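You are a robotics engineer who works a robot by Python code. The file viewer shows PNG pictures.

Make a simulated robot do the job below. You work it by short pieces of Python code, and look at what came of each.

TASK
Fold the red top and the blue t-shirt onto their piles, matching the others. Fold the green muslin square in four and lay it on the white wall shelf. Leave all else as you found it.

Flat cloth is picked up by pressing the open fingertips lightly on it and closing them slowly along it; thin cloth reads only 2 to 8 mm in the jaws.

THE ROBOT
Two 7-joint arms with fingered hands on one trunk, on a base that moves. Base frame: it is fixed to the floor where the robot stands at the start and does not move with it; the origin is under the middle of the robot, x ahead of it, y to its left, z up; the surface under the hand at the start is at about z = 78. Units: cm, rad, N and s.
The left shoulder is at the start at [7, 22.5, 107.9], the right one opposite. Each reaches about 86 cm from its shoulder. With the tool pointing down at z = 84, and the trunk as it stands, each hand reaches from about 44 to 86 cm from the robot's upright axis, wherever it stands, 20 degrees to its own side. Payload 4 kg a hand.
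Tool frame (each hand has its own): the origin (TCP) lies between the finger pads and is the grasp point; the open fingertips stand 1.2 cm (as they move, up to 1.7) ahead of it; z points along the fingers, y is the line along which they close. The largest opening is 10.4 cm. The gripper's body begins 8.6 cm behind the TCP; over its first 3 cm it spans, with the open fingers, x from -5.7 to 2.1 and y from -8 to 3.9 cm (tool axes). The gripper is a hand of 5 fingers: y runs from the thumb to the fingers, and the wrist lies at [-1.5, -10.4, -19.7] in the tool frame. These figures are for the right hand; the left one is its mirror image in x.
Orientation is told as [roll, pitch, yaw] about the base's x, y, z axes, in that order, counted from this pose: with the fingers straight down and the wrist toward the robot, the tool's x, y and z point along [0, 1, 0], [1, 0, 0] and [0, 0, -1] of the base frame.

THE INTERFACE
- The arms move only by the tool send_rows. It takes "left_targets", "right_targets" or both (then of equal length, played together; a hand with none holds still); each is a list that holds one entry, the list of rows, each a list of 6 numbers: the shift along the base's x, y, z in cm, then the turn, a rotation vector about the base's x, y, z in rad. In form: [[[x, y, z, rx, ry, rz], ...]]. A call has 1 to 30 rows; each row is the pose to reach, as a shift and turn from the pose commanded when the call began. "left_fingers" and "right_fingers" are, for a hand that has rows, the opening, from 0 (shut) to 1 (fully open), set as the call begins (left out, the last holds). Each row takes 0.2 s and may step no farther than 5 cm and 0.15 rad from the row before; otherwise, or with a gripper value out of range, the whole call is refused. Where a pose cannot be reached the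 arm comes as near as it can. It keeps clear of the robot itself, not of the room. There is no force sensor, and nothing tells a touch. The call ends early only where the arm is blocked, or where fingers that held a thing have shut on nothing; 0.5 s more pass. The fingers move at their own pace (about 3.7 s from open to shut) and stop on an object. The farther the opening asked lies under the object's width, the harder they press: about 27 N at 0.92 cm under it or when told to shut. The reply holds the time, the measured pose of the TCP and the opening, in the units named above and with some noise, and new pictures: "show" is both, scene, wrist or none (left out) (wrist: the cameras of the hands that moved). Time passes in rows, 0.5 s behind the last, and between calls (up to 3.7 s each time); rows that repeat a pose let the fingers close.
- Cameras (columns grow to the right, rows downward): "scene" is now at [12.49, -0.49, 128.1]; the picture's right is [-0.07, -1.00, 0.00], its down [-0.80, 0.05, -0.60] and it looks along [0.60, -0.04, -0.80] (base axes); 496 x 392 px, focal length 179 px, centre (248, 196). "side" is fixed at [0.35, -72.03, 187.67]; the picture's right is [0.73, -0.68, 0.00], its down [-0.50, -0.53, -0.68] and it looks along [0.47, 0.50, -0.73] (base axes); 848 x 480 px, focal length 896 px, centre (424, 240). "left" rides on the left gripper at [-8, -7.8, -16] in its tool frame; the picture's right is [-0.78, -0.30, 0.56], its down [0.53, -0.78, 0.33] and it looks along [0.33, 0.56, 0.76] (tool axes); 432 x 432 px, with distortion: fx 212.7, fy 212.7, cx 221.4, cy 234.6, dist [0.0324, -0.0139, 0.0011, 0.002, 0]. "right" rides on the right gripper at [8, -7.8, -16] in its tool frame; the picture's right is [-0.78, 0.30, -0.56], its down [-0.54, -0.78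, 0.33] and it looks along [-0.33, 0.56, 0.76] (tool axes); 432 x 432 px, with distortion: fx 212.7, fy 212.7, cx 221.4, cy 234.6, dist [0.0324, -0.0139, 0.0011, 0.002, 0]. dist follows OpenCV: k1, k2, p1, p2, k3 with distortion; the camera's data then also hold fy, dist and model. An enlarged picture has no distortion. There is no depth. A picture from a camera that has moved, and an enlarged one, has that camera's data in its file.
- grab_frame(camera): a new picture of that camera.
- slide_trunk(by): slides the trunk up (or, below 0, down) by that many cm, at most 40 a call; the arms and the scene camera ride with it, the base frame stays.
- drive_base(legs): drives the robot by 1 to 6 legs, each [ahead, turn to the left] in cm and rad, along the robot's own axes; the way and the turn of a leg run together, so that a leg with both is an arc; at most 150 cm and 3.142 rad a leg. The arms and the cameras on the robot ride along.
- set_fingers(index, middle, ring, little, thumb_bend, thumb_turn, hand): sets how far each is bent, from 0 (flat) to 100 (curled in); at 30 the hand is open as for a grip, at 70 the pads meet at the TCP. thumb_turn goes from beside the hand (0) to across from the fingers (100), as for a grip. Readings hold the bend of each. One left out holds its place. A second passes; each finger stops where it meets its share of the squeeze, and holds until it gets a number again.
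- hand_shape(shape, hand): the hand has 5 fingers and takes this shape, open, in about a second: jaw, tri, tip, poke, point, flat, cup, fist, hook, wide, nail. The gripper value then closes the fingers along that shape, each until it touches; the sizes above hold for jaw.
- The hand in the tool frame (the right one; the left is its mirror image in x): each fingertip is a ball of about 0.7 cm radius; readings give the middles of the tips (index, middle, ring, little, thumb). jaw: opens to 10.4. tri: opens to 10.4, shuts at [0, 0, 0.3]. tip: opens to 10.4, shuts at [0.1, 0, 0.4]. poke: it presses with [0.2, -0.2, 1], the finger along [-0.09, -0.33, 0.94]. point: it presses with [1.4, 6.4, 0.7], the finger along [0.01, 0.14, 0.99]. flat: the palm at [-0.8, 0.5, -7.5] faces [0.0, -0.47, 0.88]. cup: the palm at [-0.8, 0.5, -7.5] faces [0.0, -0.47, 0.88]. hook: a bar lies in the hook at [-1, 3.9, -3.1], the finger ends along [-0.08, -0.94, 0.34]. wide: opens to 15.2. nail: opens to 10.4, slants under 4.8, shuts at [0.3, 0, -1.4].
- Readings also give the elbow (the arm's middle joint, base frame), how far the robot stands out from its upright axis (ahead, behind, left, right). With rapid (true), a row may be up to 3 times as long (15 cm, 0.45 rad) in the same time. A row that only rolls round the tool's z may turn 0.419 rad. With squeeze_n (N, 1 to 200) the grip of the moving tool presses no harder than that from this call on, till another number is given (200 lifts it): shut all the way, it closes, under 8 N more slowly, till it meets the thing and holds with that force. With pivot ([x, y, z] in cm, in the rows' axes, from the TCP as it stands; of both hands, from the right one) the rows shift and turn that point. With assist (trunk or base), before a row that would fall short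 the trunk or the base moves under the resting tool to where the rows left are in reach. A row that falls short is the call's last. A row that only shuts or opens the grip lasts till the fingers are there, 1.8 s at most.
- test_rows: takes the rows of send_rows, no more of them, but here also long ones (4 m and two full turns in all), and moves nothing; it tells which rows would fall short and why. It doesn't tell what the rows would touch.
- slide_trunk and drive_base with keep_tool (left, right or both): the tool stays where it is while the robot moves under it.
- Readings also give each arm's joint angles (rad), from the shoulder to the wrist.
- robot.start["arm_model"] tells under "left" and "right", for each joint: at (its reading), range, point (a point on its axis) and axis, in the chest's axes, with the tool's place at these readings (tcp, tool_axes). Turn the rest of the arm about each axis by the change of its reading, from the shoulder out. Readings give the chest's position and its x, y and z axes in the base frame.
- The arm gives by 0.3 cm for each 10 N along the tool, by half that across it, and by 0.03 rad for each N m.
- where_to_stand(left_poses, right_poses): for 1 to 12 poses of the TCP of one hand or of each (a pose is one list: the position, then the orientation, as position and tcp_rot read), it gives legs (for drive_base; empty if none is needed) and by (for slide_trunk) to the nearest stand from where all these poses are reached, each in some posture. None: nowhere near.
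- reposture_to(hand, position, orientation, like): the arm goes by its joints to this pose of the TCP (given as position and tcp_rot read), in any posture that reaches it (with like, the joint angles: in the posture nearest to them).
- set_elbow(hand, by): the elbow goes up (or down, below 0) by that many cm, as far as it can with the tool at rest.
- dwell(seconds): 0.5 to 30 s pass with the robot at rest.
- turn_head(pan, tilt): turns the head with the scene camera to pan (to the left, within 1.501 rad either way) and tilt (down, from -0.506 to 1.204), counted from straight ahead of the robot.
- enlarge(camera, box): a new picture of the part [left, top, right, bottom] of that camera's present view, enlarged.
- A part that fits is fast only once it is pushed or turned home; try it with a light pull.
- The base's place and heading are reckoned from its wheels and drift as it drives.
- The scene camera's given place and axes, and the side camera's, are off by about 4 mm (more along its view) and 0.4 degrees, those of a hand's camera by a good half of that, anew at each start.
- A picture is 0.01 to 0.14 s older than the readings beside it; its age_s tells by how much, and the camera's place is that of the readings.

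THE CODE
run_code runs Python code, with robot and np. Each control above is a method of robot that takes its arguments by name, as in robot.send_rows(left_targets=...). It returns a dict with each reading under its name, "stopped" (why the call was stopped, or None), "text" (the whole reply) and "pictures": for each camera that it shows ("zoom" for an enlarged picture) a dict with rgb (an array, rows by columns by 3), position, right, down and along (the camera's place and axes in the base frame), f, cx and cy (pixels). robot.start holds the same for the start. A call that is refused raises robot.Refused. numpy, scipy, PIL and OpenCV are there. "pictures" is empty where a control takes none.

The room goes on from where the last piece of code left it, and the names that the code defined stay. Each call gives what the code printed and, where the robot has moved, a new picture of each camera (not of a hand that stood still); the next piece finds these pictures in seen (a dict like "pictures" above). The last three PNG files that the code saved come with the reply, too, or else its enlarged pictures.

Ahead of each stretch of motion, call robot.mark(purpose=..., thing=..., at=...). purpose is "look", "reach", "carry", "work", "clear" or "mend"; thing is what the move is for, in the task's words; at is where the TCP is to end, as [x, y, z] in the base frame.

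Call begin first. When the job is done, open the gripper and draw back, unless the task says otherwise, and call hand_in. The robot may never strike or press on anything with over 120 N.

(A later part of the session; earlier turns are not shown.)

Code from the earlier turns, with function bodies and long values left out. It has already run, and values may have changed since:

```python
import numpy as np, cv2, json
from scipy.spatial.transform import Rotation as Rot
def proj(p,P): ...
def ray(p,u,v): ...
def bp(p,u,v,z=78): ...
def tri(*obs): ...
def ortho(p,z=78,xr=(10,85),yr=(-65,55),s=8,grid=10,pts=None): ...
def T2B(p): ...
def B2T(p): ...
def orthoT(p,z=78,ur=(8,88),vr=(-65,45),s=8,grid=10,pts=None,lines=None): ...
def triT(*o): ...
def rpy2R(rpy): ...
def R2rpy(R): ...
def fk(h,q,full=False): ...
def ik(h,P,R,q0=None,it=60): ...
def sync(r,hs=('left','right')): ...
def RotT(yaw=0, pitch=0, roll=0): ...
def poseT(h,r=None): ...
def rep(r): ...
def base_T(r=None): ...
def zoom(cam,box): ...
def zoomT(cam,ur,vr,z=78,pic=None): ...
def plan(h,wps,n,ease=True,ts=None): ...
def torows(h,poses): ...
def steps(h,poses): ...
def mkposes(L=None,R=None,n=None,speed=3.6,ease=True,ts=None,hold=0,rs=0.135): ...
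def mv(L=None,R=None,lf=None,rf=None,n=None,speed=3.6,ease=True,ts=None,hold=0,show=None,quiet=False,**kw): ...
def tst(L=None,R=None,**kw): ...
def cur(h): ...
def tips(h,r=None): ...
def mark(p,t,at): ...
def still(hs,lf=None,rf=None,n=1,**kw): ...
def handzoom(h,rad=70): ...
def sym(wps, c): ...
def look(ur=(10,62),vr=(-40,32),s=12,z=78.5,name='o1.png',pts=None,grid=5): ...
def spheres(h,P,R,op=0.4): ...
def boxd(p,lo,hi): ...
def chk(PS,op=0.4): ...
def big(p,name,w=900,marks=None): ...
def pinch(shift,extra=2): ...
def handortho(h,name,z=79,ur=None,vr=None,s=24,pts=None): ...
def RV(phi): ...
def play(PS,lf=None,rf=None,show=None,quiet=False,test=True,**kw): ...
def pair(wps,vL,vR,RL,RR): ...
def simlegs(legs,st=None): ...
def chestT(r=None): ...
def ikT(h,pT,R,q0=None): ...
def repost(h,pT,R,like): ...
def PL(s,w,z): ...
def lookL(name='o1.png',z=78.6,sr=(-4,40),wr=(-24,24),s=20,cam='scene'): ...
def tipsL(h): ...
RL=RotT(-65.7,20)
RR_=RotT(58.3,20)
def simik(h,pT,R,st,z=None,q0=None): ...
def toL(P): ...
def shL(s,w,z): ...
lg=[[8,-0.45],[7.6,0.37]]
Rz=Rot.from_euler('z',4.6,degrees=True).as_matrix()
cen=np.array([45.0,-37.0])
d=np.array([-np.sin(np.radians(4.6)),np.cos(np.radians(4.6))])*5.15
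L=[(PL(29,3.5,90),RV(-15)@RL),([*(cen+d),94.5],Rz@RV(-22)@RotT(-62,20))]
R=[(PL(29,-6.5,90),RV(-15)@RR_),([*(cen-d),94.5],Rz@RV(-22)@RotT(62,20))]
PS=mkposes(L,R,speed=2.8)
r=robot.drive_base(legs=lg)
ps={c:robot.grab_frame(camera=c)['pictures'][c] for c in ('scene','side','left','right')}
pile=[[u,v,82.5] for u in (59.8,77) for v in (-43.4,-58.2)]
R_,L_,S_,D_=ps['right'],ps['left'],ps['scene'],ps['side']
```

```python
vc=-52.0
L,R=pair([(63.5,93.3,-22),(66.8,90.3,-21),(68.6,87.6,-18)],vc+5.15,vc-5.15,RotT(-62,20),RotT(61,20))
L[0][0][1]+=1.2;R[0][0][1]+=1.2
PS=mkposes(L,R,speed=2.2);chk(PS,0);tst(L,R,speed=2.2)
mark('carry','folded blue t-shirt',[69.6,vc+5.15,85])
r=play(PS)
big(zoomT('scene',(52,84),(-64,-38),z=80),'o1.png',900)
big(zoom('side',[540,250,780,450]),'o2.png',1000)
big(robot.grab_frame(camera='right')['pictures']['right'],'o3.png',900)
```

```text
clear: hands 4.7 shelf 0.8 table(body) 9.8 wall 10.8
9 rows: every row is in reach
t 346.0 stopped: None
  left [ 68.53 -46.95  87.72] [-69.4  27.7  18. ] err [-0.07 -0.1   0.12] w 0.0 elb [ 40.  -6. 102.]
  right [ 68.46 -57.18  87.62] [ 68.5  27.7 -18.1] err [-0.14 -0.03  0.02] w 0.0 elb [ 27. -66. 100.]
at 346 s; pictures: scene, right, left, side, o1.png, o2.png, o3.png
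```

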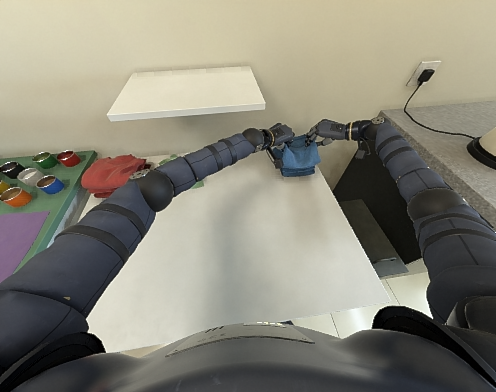

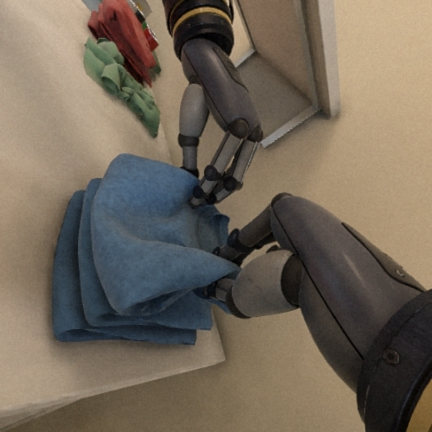

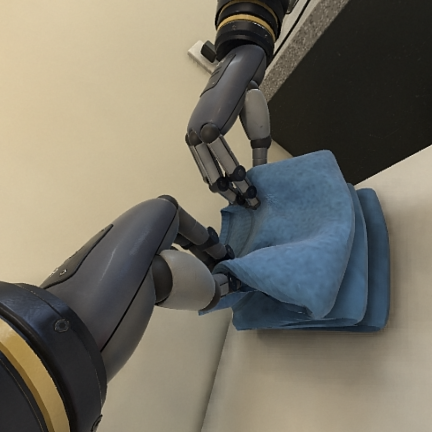

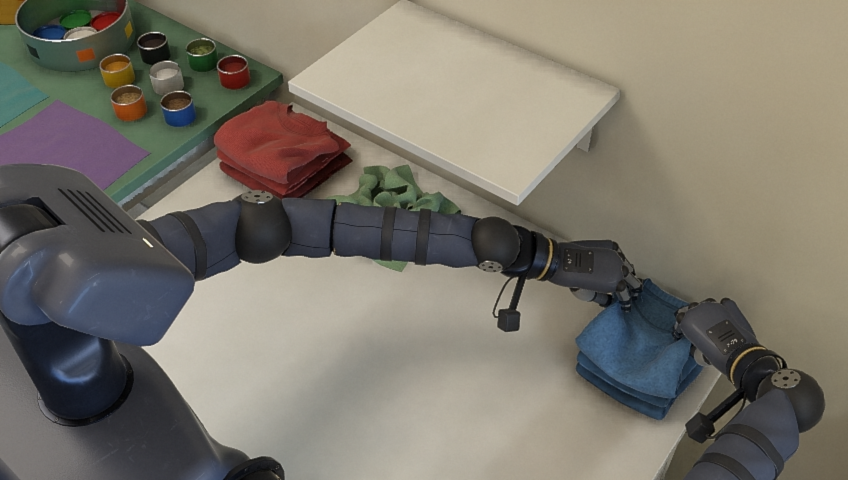

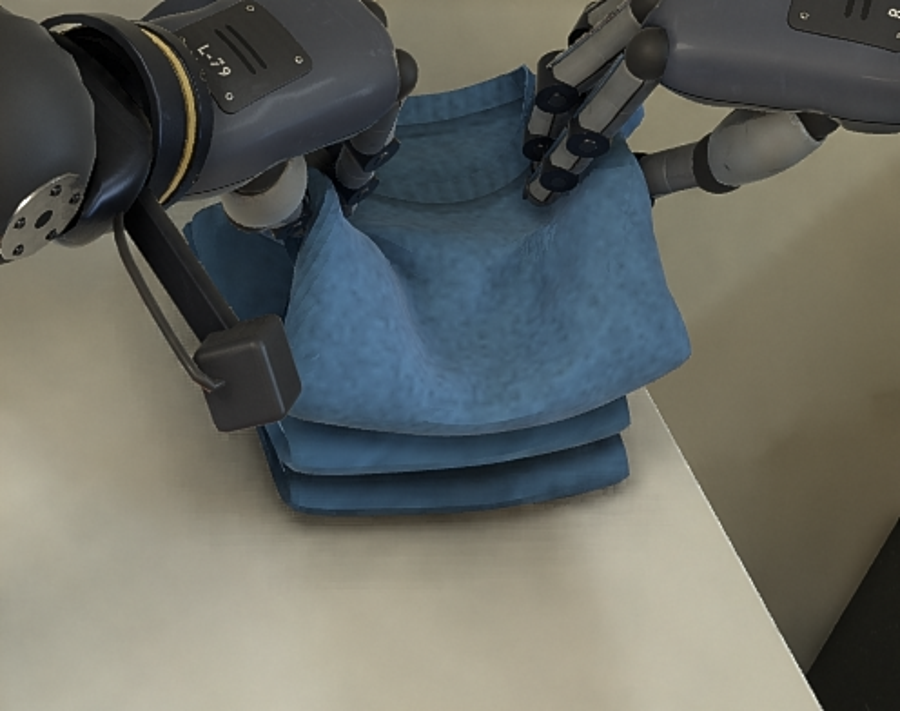

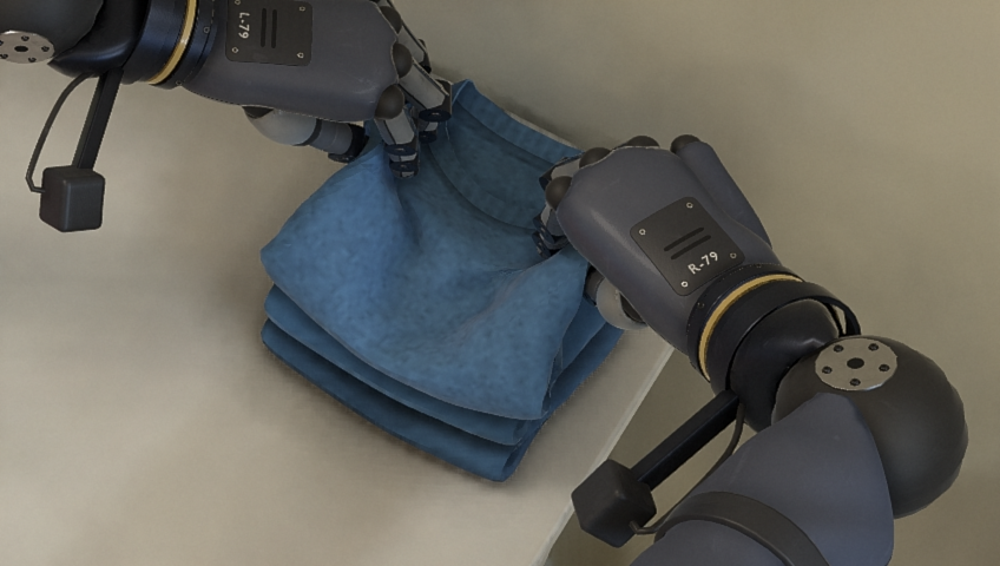

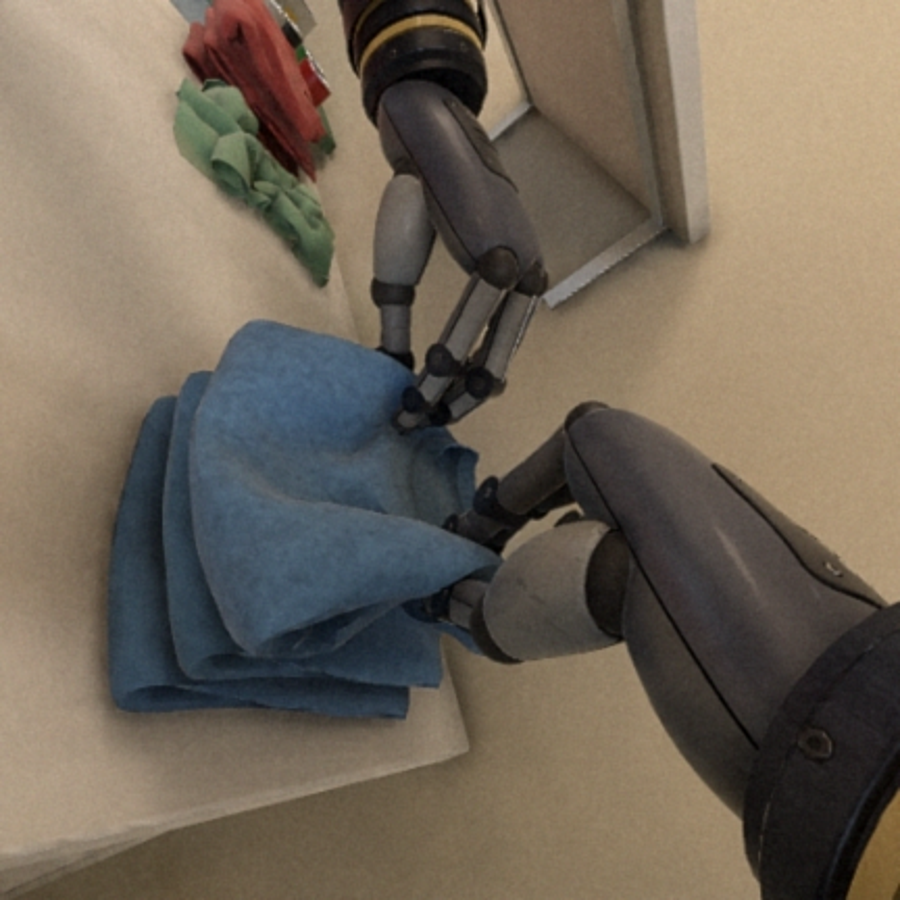

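```python
vc=-51.85
L,R=pair([(69.7,84.7,-11)],vc+5.2,vc-5.2,RotT(-61,20),RotT(60,20))
PS=mkposes(L,R,speed=1.2);chk(PS,0);tst(L,R,speed=1.2)
r=play(PS)
big(zoomT('scene',(52,84),(-64,-38),z=80),'o1.png',900)
big(zoom('side',[540,250,780,450]),'o2.png',1000)
big(handzoom('left',140),'o3.png',900)
```

```text
clear: hands 4.7 shelf 3.9 table(body) 7.2 wall 9.1
3 rows: every row is in reach
t 347.6 stopped: None
  left [ 69.61 -46.68  84.74] [-65.1  24.9  10.8] err [-0.09 -0.03  0.04] w 0.0 elb [ 40.  -8. 103.]
  right [ 69.65 -57.05  84.71] [ 63.9  25.2 -10.4] err [-0.05  0.    0.01] w 0.0 elb [ 30. -63. 102.]
at 348 s; pictures: scene, right, left, side, o1.png, o2.png, o3.png
```

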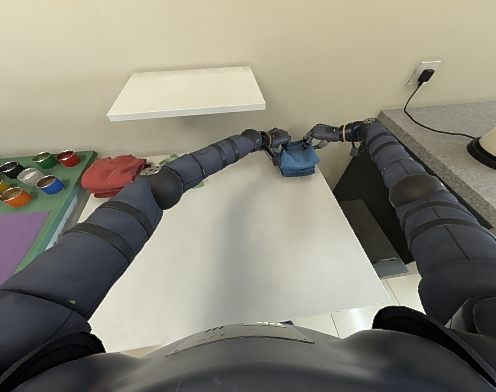

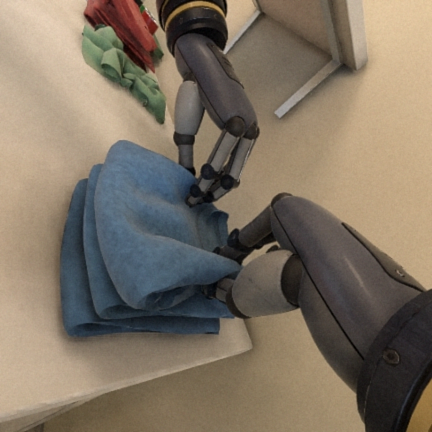

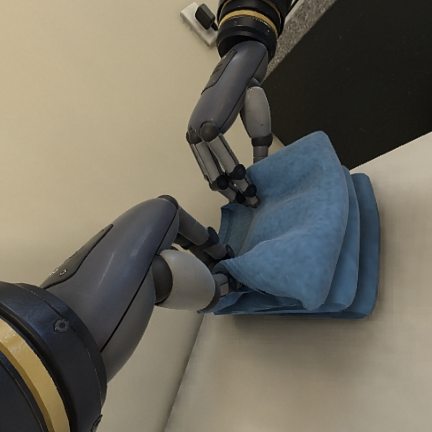

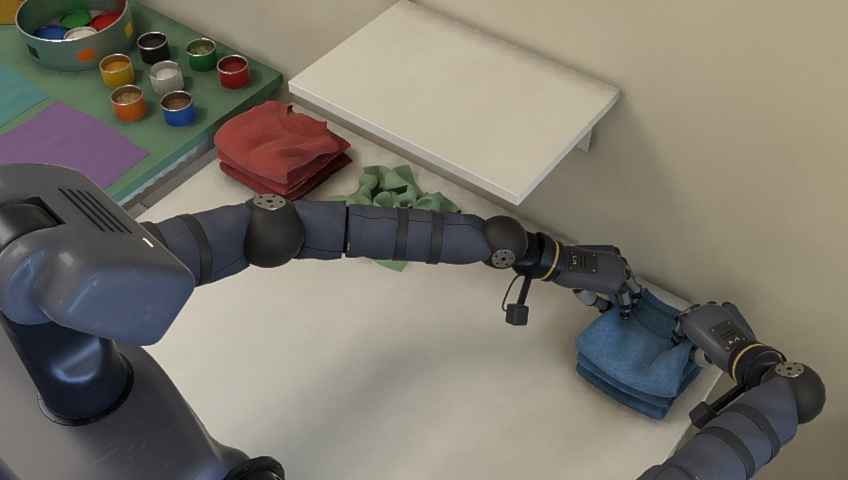

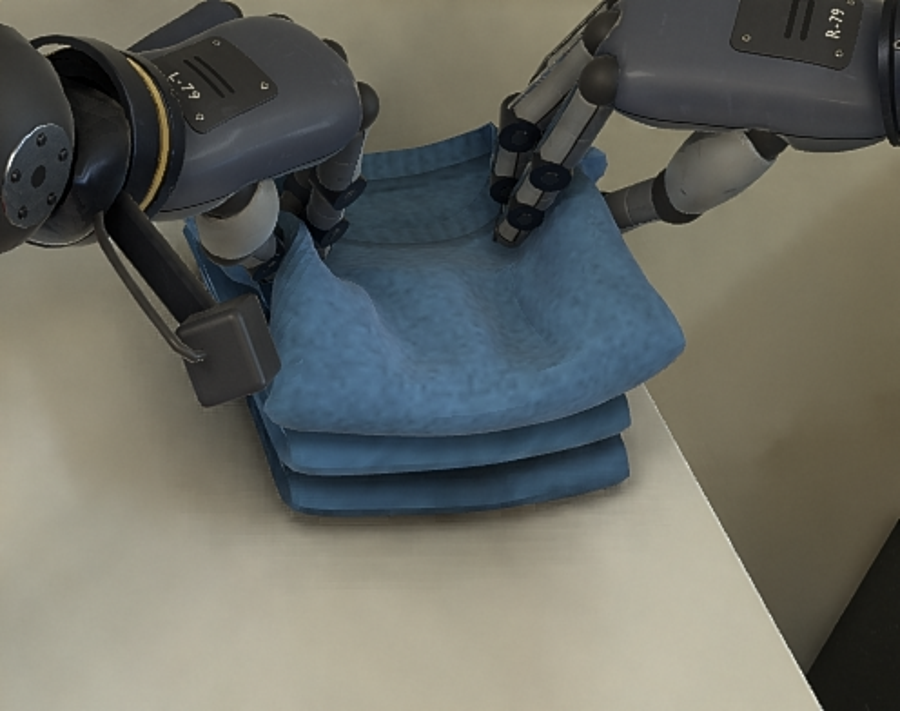

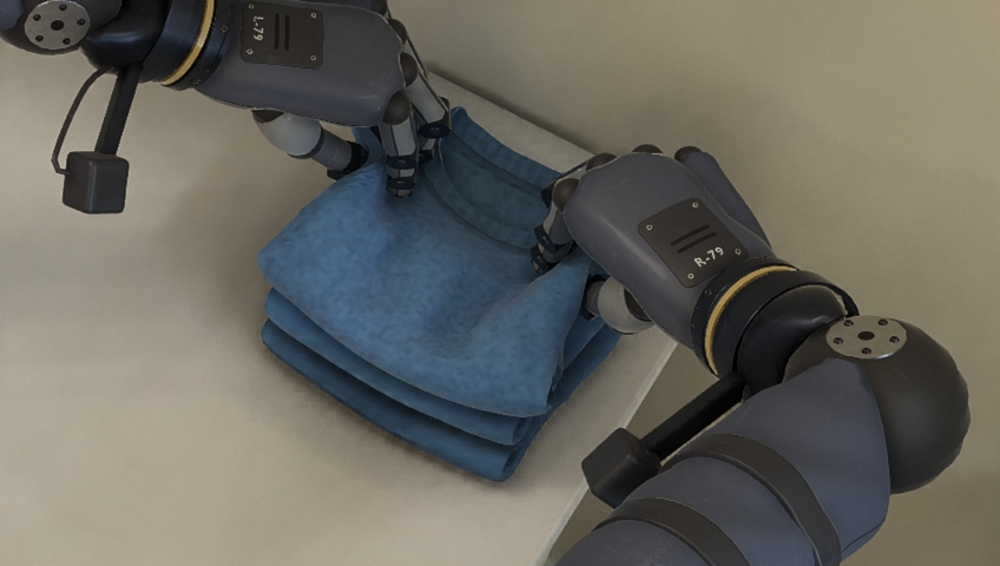

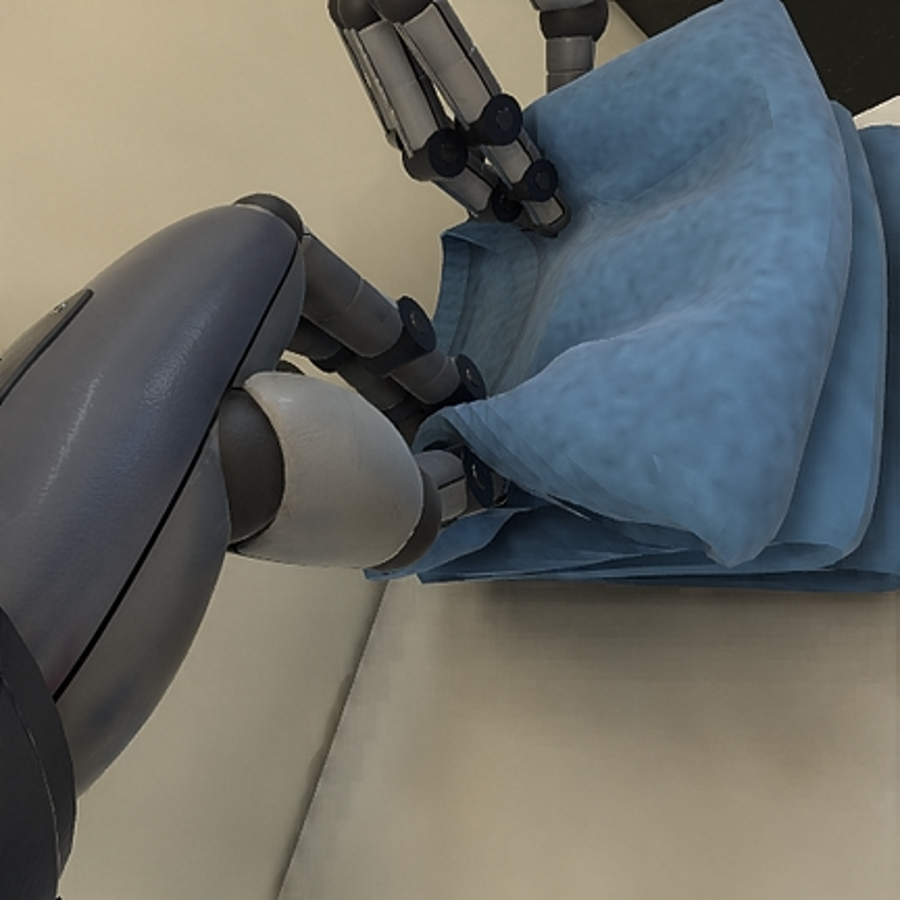

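```python
L,R=pair([(69.3,85.8,-11)],vc+6.5,vc-6.5,RotT(-61,20),RotT(60,20))
mark('clear','folded blue t-shirt',[64,vc+12.5,89])
L2,R2=L+[([68.0,vc+10.2,87.4],RV(-11)@RotT(-58,20))],R+[([68.0,vc-10.2,87.4],RV(-11)@RotT(57,20))]
chk(mkposes(L2,R2),0.34);tst(L2,R2)
r=mv(L,R,lf=0.34,rf=0.34,n=6,ease=False)
big(handzoom('left',130),'o1.png',800);big(handzoom('right',130),'o2.png',800)
```

```text
clear: hands 7.7 shelf 2.5 table(body) 8.4 wall 9.5
2 rows: every row is in reach
t 349.7 stopped: None
  left [ 69.27 -45.4   85.8 ] [-65.1  24.9  10.9] err [-0.03 -0.05  0.  ] w 3.73 elb [ 41.  -6. 104.]
  right [ 69.28 -58.31  85.8 ] [ 63.9  25.1 -10.4] err [-0.02  0.04  0.  ] w 3.47 elb [ 30. -64. 102.]
at 350 s; pictures: scene, right, left, side, o1.png, o2.png
```

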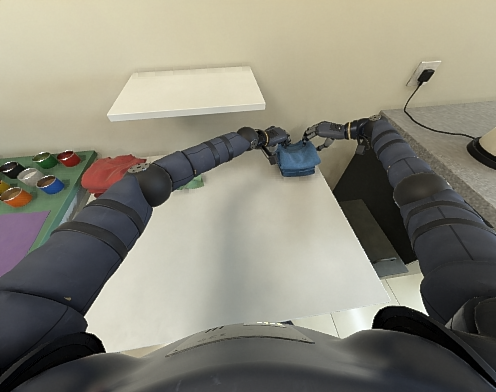

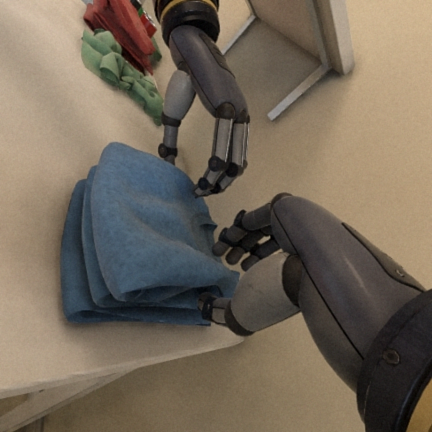

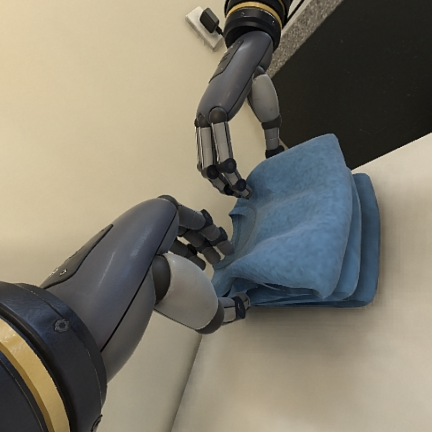

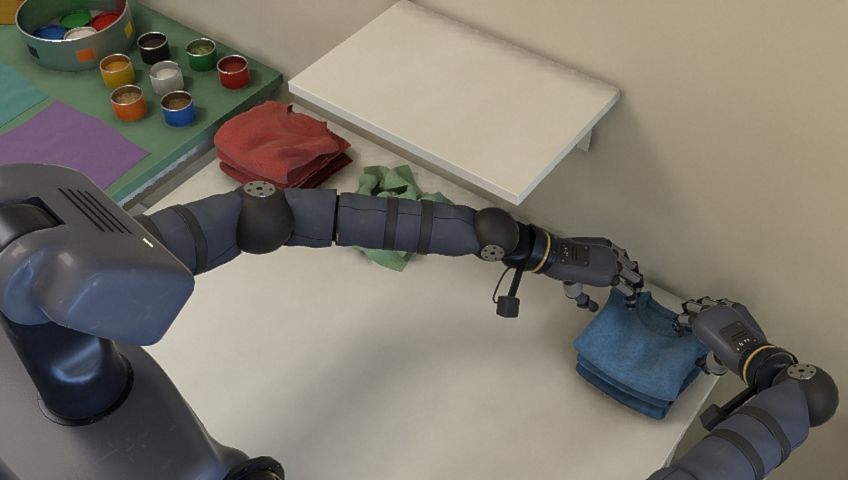

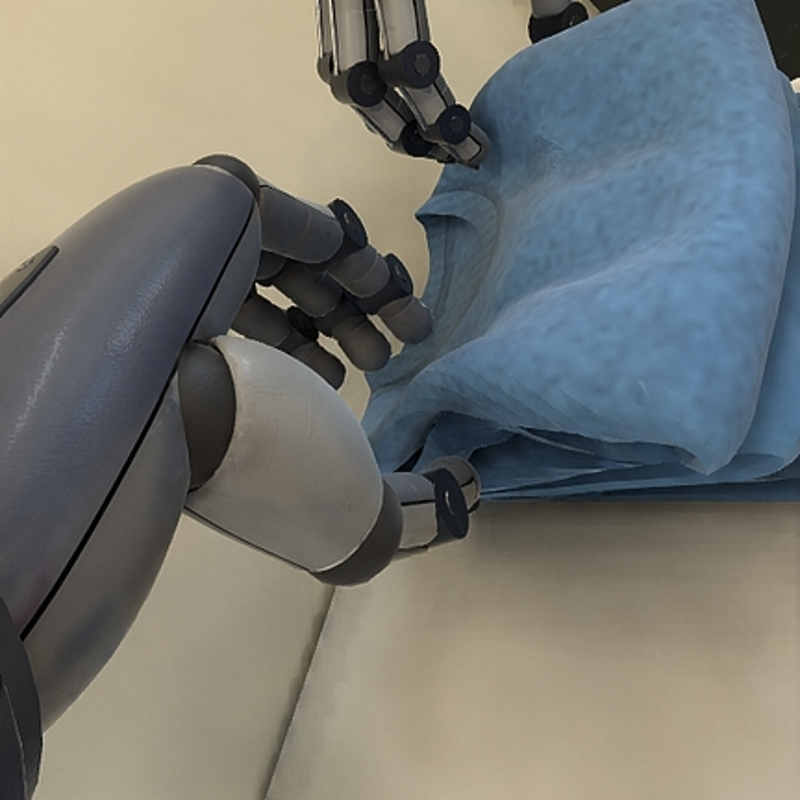

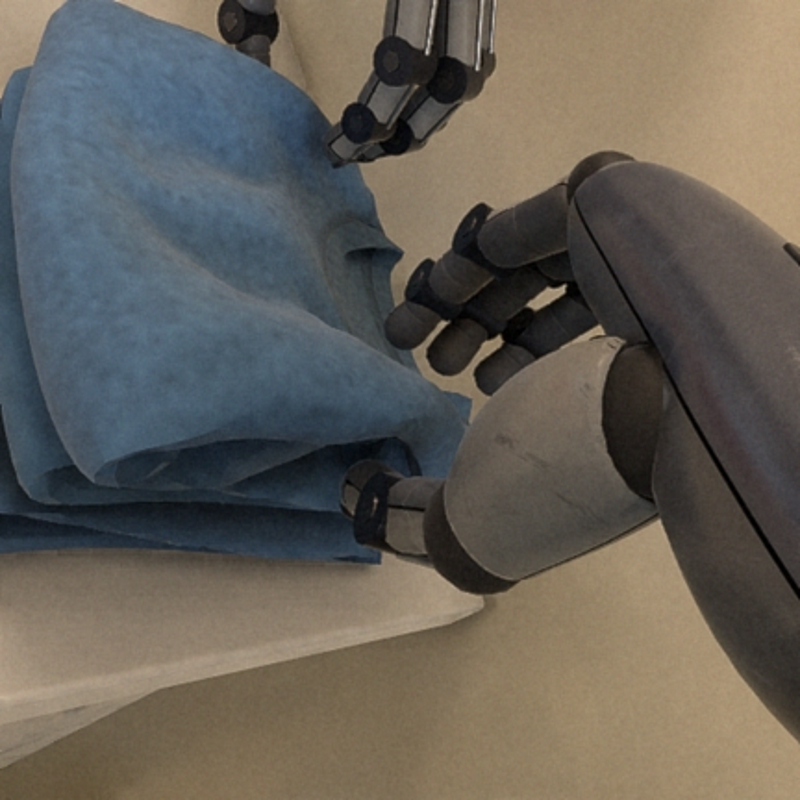

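```python
L=[([68.0,vc+8.6,87.8],RV(-14)@RotT(-58,20)),([63,vc+13,88.6],RV(-14)@RotT(-50,20)),([52,-24,89],RotT(-30,15))]
R=[([68.0,vc-8.6,88.0],RV(-11)@RotT(57,20)),([63,vc-9.5,90],RV(-8)@RotT(50,18)),([50,-55,91],RotT(30,12))]
PS=mkposes(L,R,ts=np.array([1,2,4.2]));chk(PS,0.34);tst(L,R,ts=np.array([1,2,4.2]))
```

```text
clear: hands 6.3 shelf 2.8 table(body) 8.2 wall 9.2
12 rows: every row is in reach
at 350 s; pictures: scene, side
```

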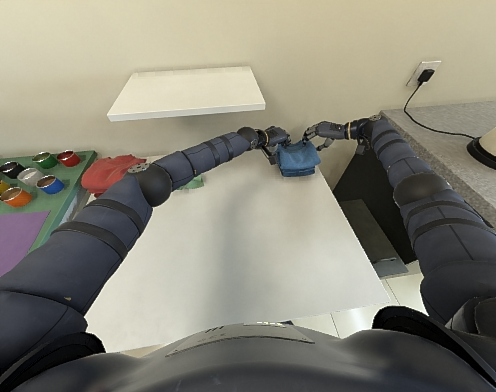

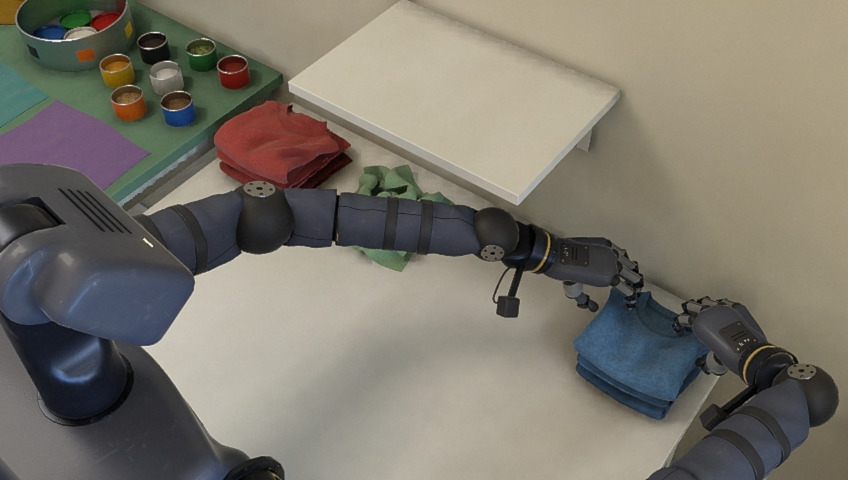

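```python
L=[([68.0,vc+8.6,87.8],RV(-14)@RotT(-58,20)),([63,vc+13,88.6],RV(-14)@RotT(-50,20)),([53,-22,89],RotT(-35,20)),([51,8,88.5],RotT(-25,10))]
R=[([68.0,vc-8.6,88.0],RV(-11)@RotT(57,20)),([63,vc-9.0,90],RV(-8)@RotT(50,18)),([54,-54,91],RotT(40,14)),([49,-43,90],RotT(30,10))]
ts=np.array([1.1,2.2,5,9])
PS=mkposes(L,R,ts=ts,speed=4.2);chk(PS,0.34)
mark('clear','folded blue t-shirt',[51,8,88.5])
r=play(PS)
big(zoom('side',[550,260,760,440]),'o1.png',900)
big(zoom('side',[300,145,480,285]),'o2.png',1080)
big(zoomT('scene',(57,84),(-18,12),z=78),'o3.png',1080)
```

```text
clear: hands 6.4 shelf 2.7 table(body) 8.2 wall 9.2
t 354.1 stopped: None
  left [50.93  7.99 88.55] [-25.2  10.2   0. ] err [-0.07 -0.01  0.05] w 3.7 elb [ 14.  33. 112.]
  right [ 48.98 -42.9   89.98] [30.  10.2  0. ] err [-0.02  0.1  -0.02] w 3.47 elb [ 17. -74. 104.]
at 354 s; pictures: scene, right, left, side, o1.png, o2.png, o3.png
```

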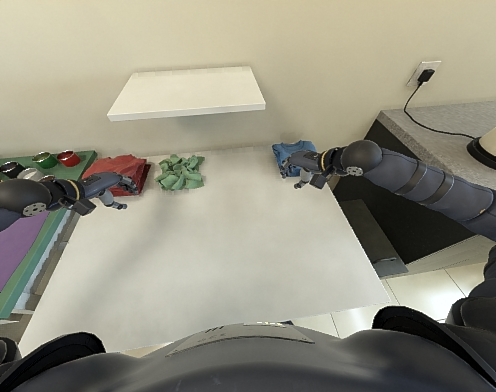

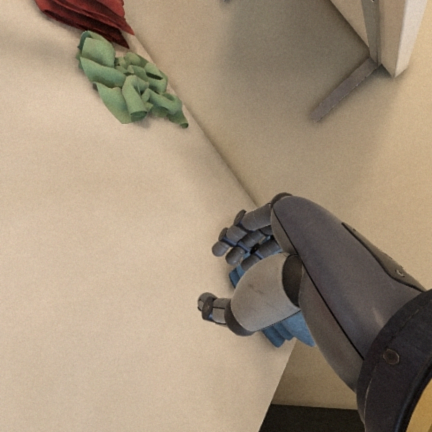

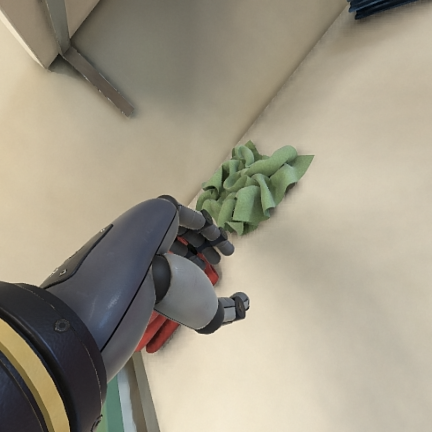

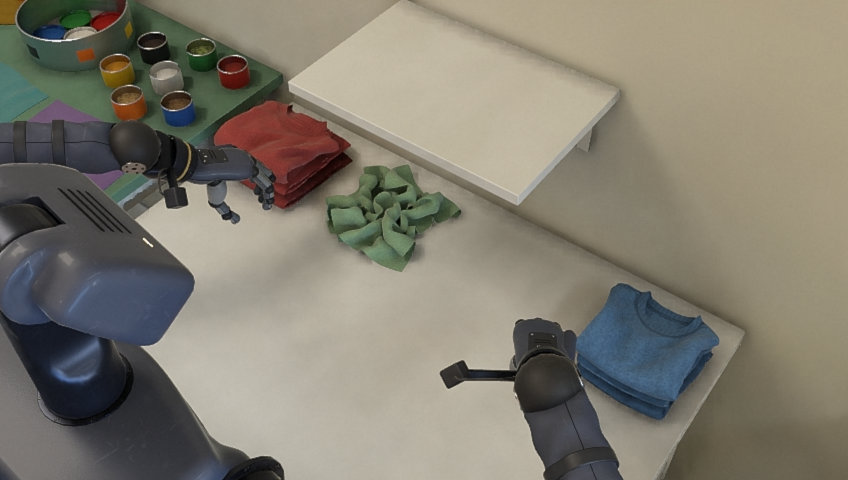

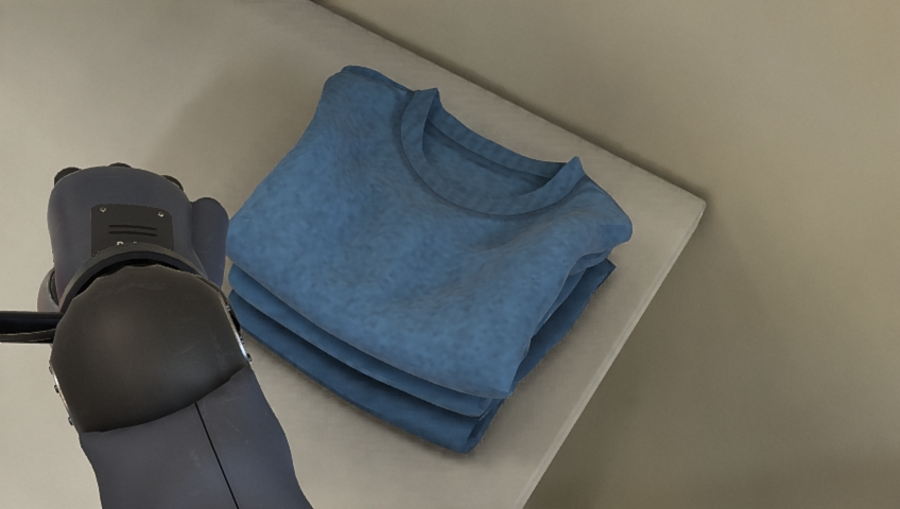

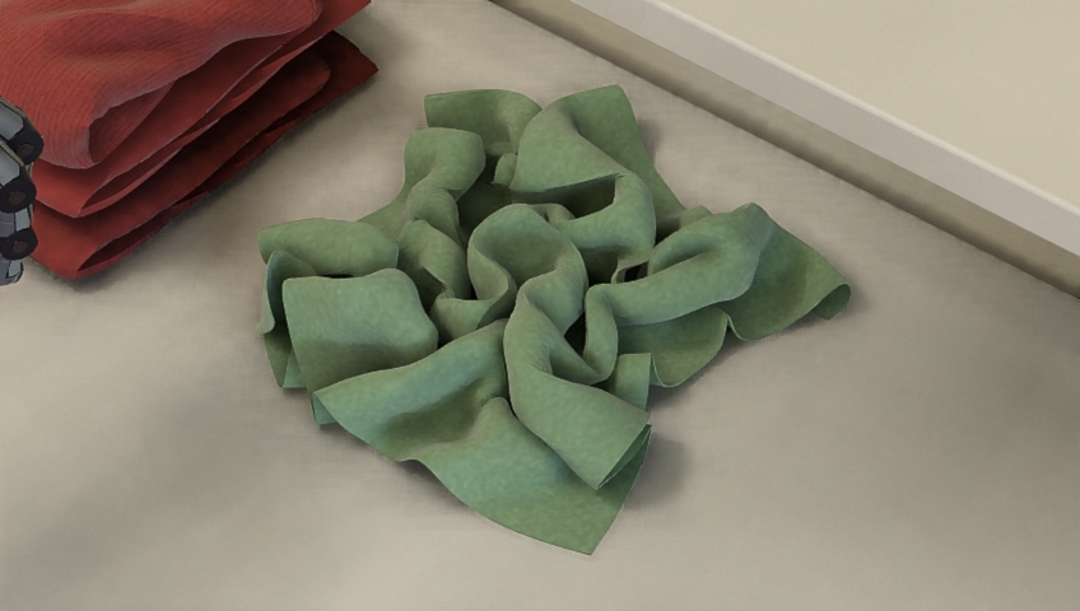

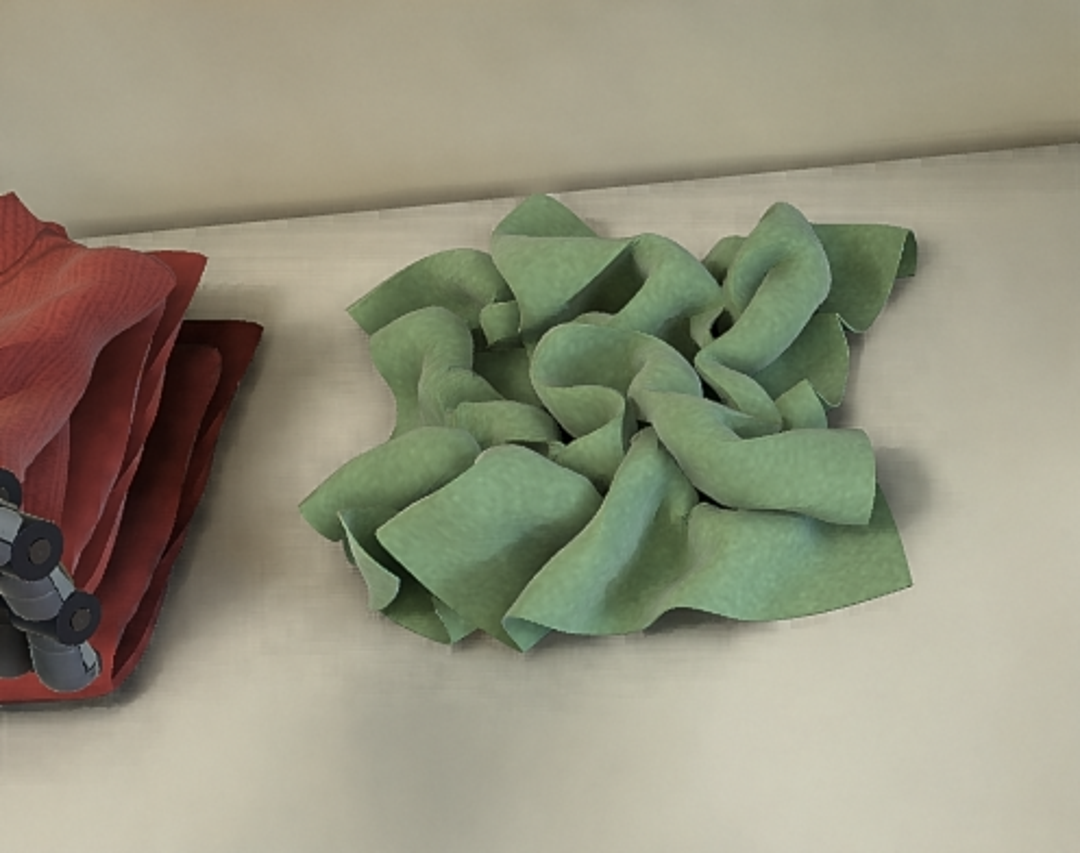

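```python
zl=zoom('left',[190,130,320,250]);big(zl,'o1.png',1100)
zs=zoom('scene',[152,165,184,197]);big(zs,'o2.png',900)
zr=zoom('right',[70,20,200,140]);big(zr,'o3.png',1000)
```

```text
at 354 s; pictures: o1.png, o2.png, o3.png
```

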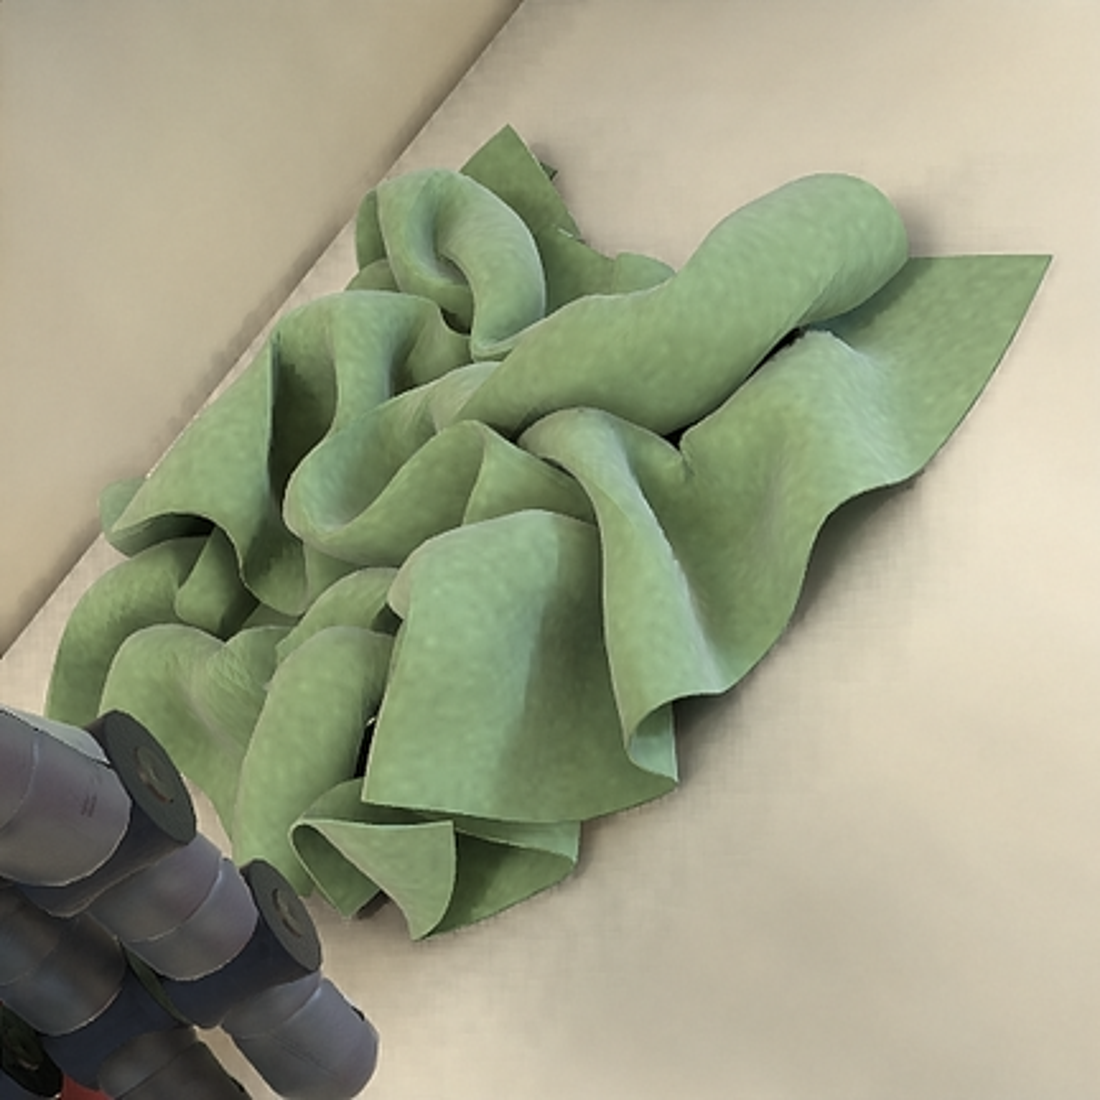

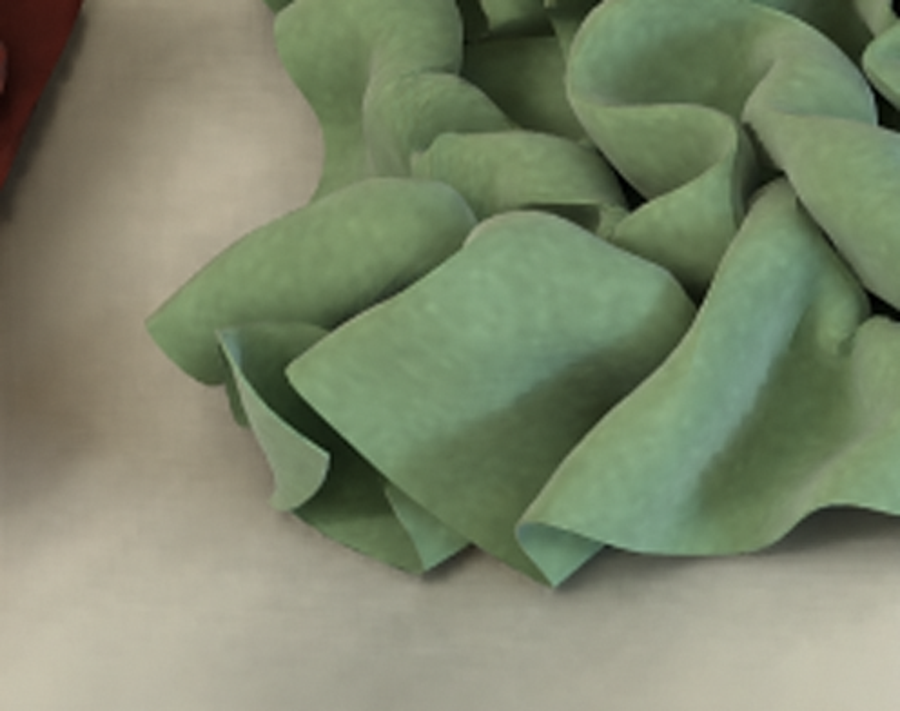

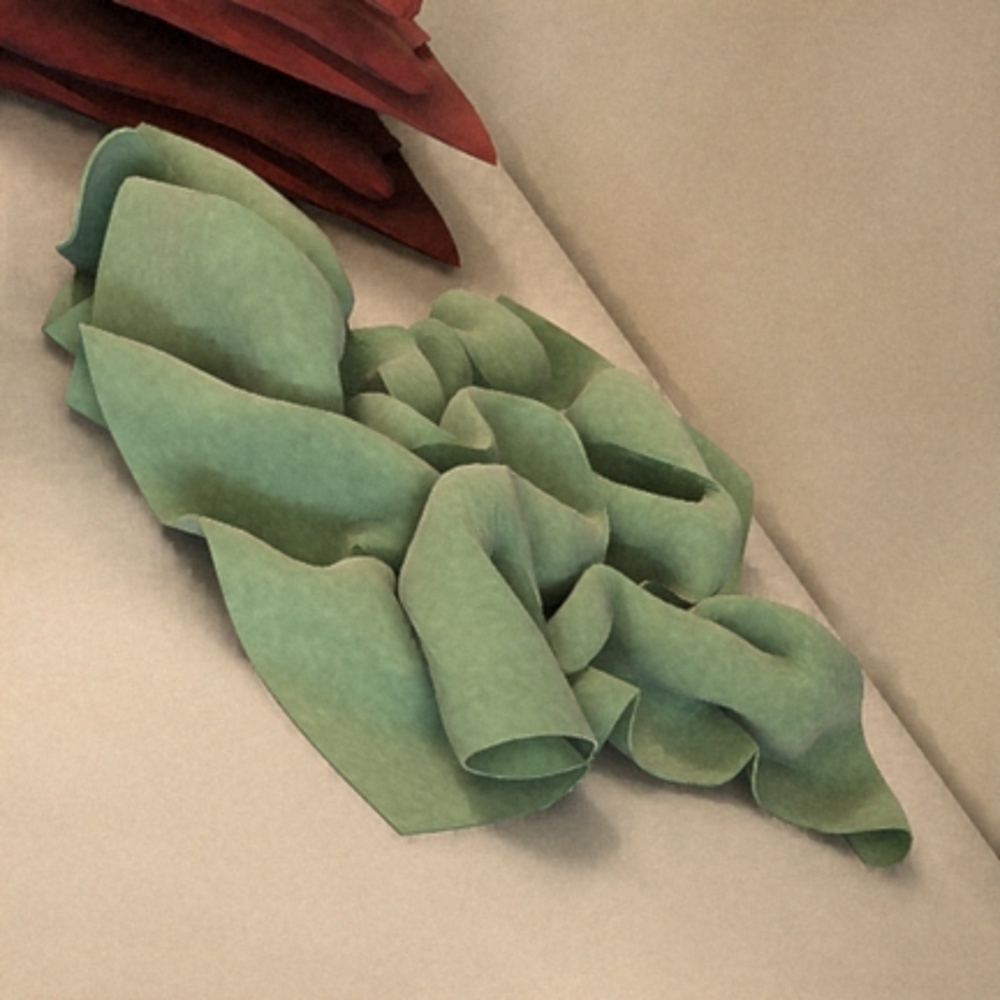

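```python
def Z(p,w,x,y): k=p['rgb'].shape[1]/w;return (p,x*k,y*k)
pts={'flapcorner':(Z(zl,1100,452,822),Z(zs,900,328,455)),
'flapbottom':(Z(zl,1100,415,938),Z(zs,900,280,510)),
'flaptop':(Z(zl,1100,297,823),Z(zs,900,218,332)),
'pleat1':(Z(zl,1100,575,870),Z(zs,900,422,573),Z(zr,1000,44,332)),
'pleattop':(Z(zl,1100,365,800),Z(zs,900,288,372),Z(zr,1000,125,180)),
'pleat2':(Z(zl,1100,678,780),Z(zs,900,555,587),Z(zr,1000,67,402)),
'p3':(Z(zl,1100,632,740),Z(zs,900,517,525),Z(zr,1000,82,326)),
'NR':(Z(zl,1100,1052,255),Z(zr,1000,402,834))}
for k,o in pts.items(): print(k,triT(*o))
print(B2T(bp(*Z(zl,1100,1052,255),78.3)),B2T(bp(*Z(zr,1000,402,834),78.3)))
look(ur=(52,84),vr=(-22,18),s=26,z=79,name='o1.png')
orthoT(zl,z=79,ur=(52,84),vr=(-22,18),s=26,grid=5).save('o2.png')
```

```text
flapcorner (array([61.26,  1.93, 81.21]), [0.1, 0.1])
flapbottom (array([62.47,  3.82, 78.81]), [0.01, 0.01])
flaptop (array([63.38,  3.6 , 82.25]), [0.13, 0.13])
pleat1 (array([60.84,  1.16, 78.55]), [0.19, 0.14, 0.17])
pleattop (array([62.97,  2.55, 81.59]), [0.1, 0.14, 0.05])
pleat2 (array([60.13, -1.18, 78.6 ]), [0.15, 0.14, 0.17])
p3 (array([60.21, -1.05, 80.2 ]), [0.23, 0.13, 0.22])
NR (array([ 61.26, -13.3 ,  78.31]), [0.16, 0.16])
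[ 61.04848116 -13.22774606  78.3       ] [ 61.49697175 -13.16974629  78.3       ]
at 354 s; pictures: o1.png, o2.png
```

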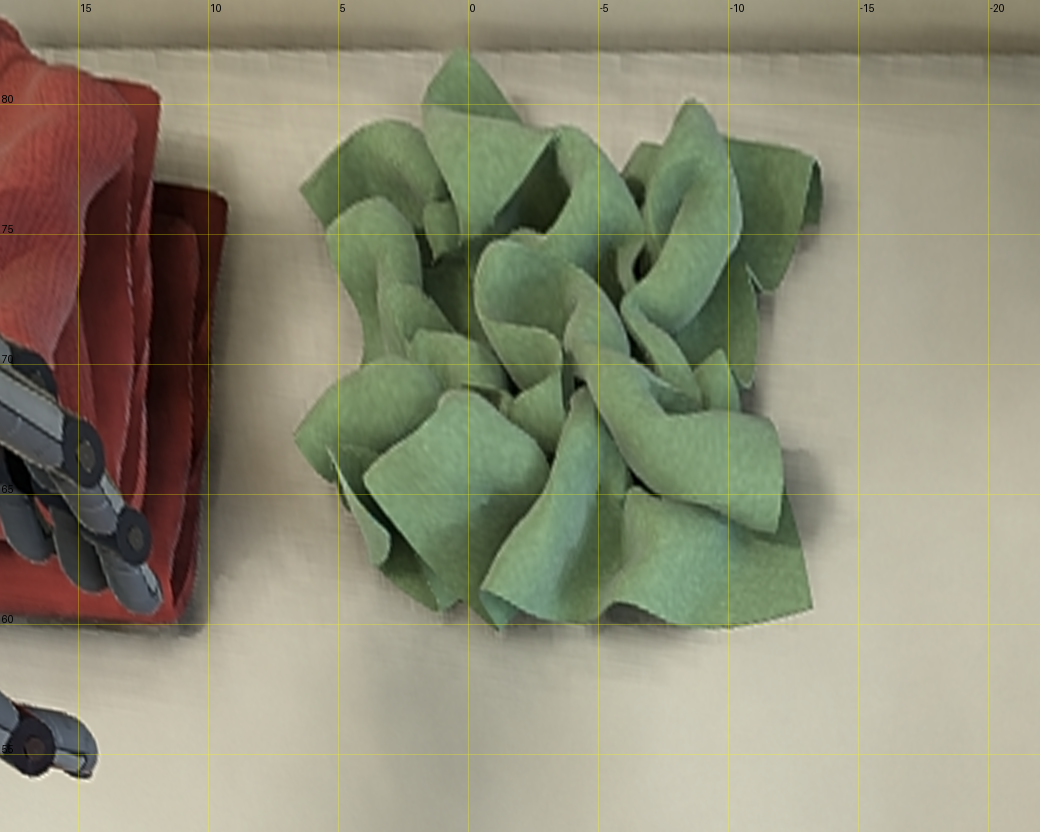

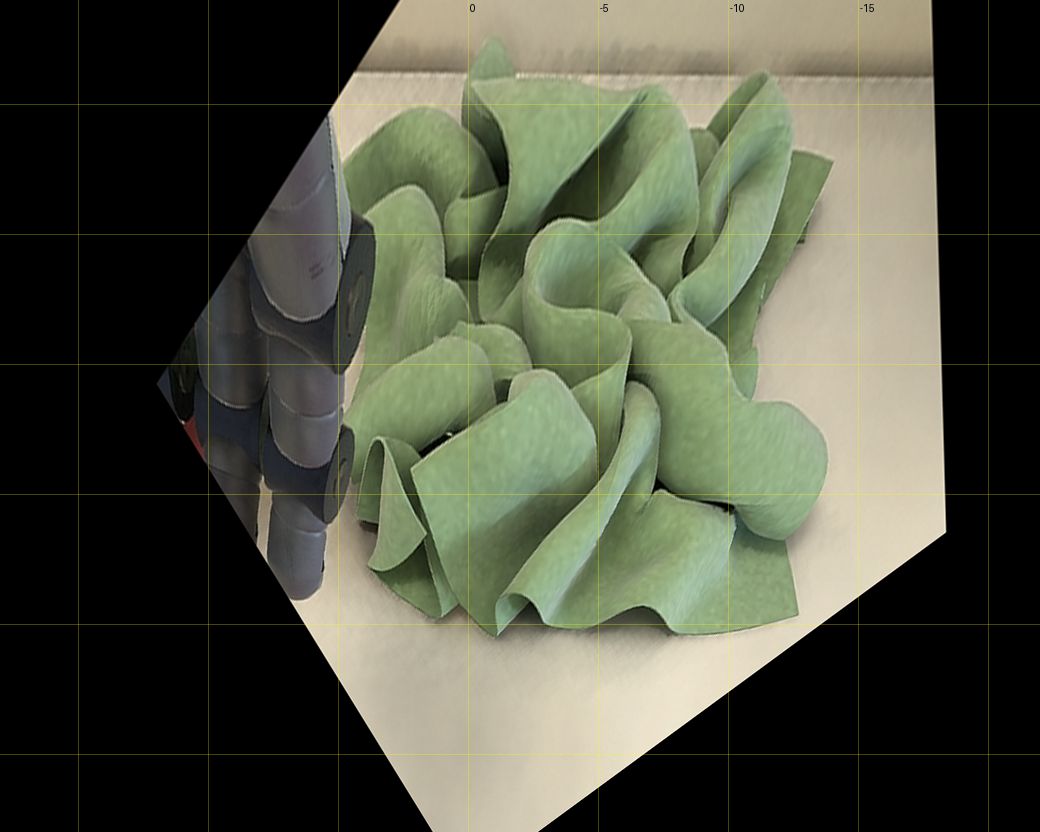

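```python
zs2=zoom('scene',[180,165,210,195]);big(zs2,'o1.png',900)
zr2=zoom('right',[110,90,160,135]);big(zr2,'o2.png',1000)
zl2=zoom('left',[265,135,320,190]);big(zl2,'o3.png',900)
```

```text
at 354 s; pictures: o1.png, o2.png, o3.png
```

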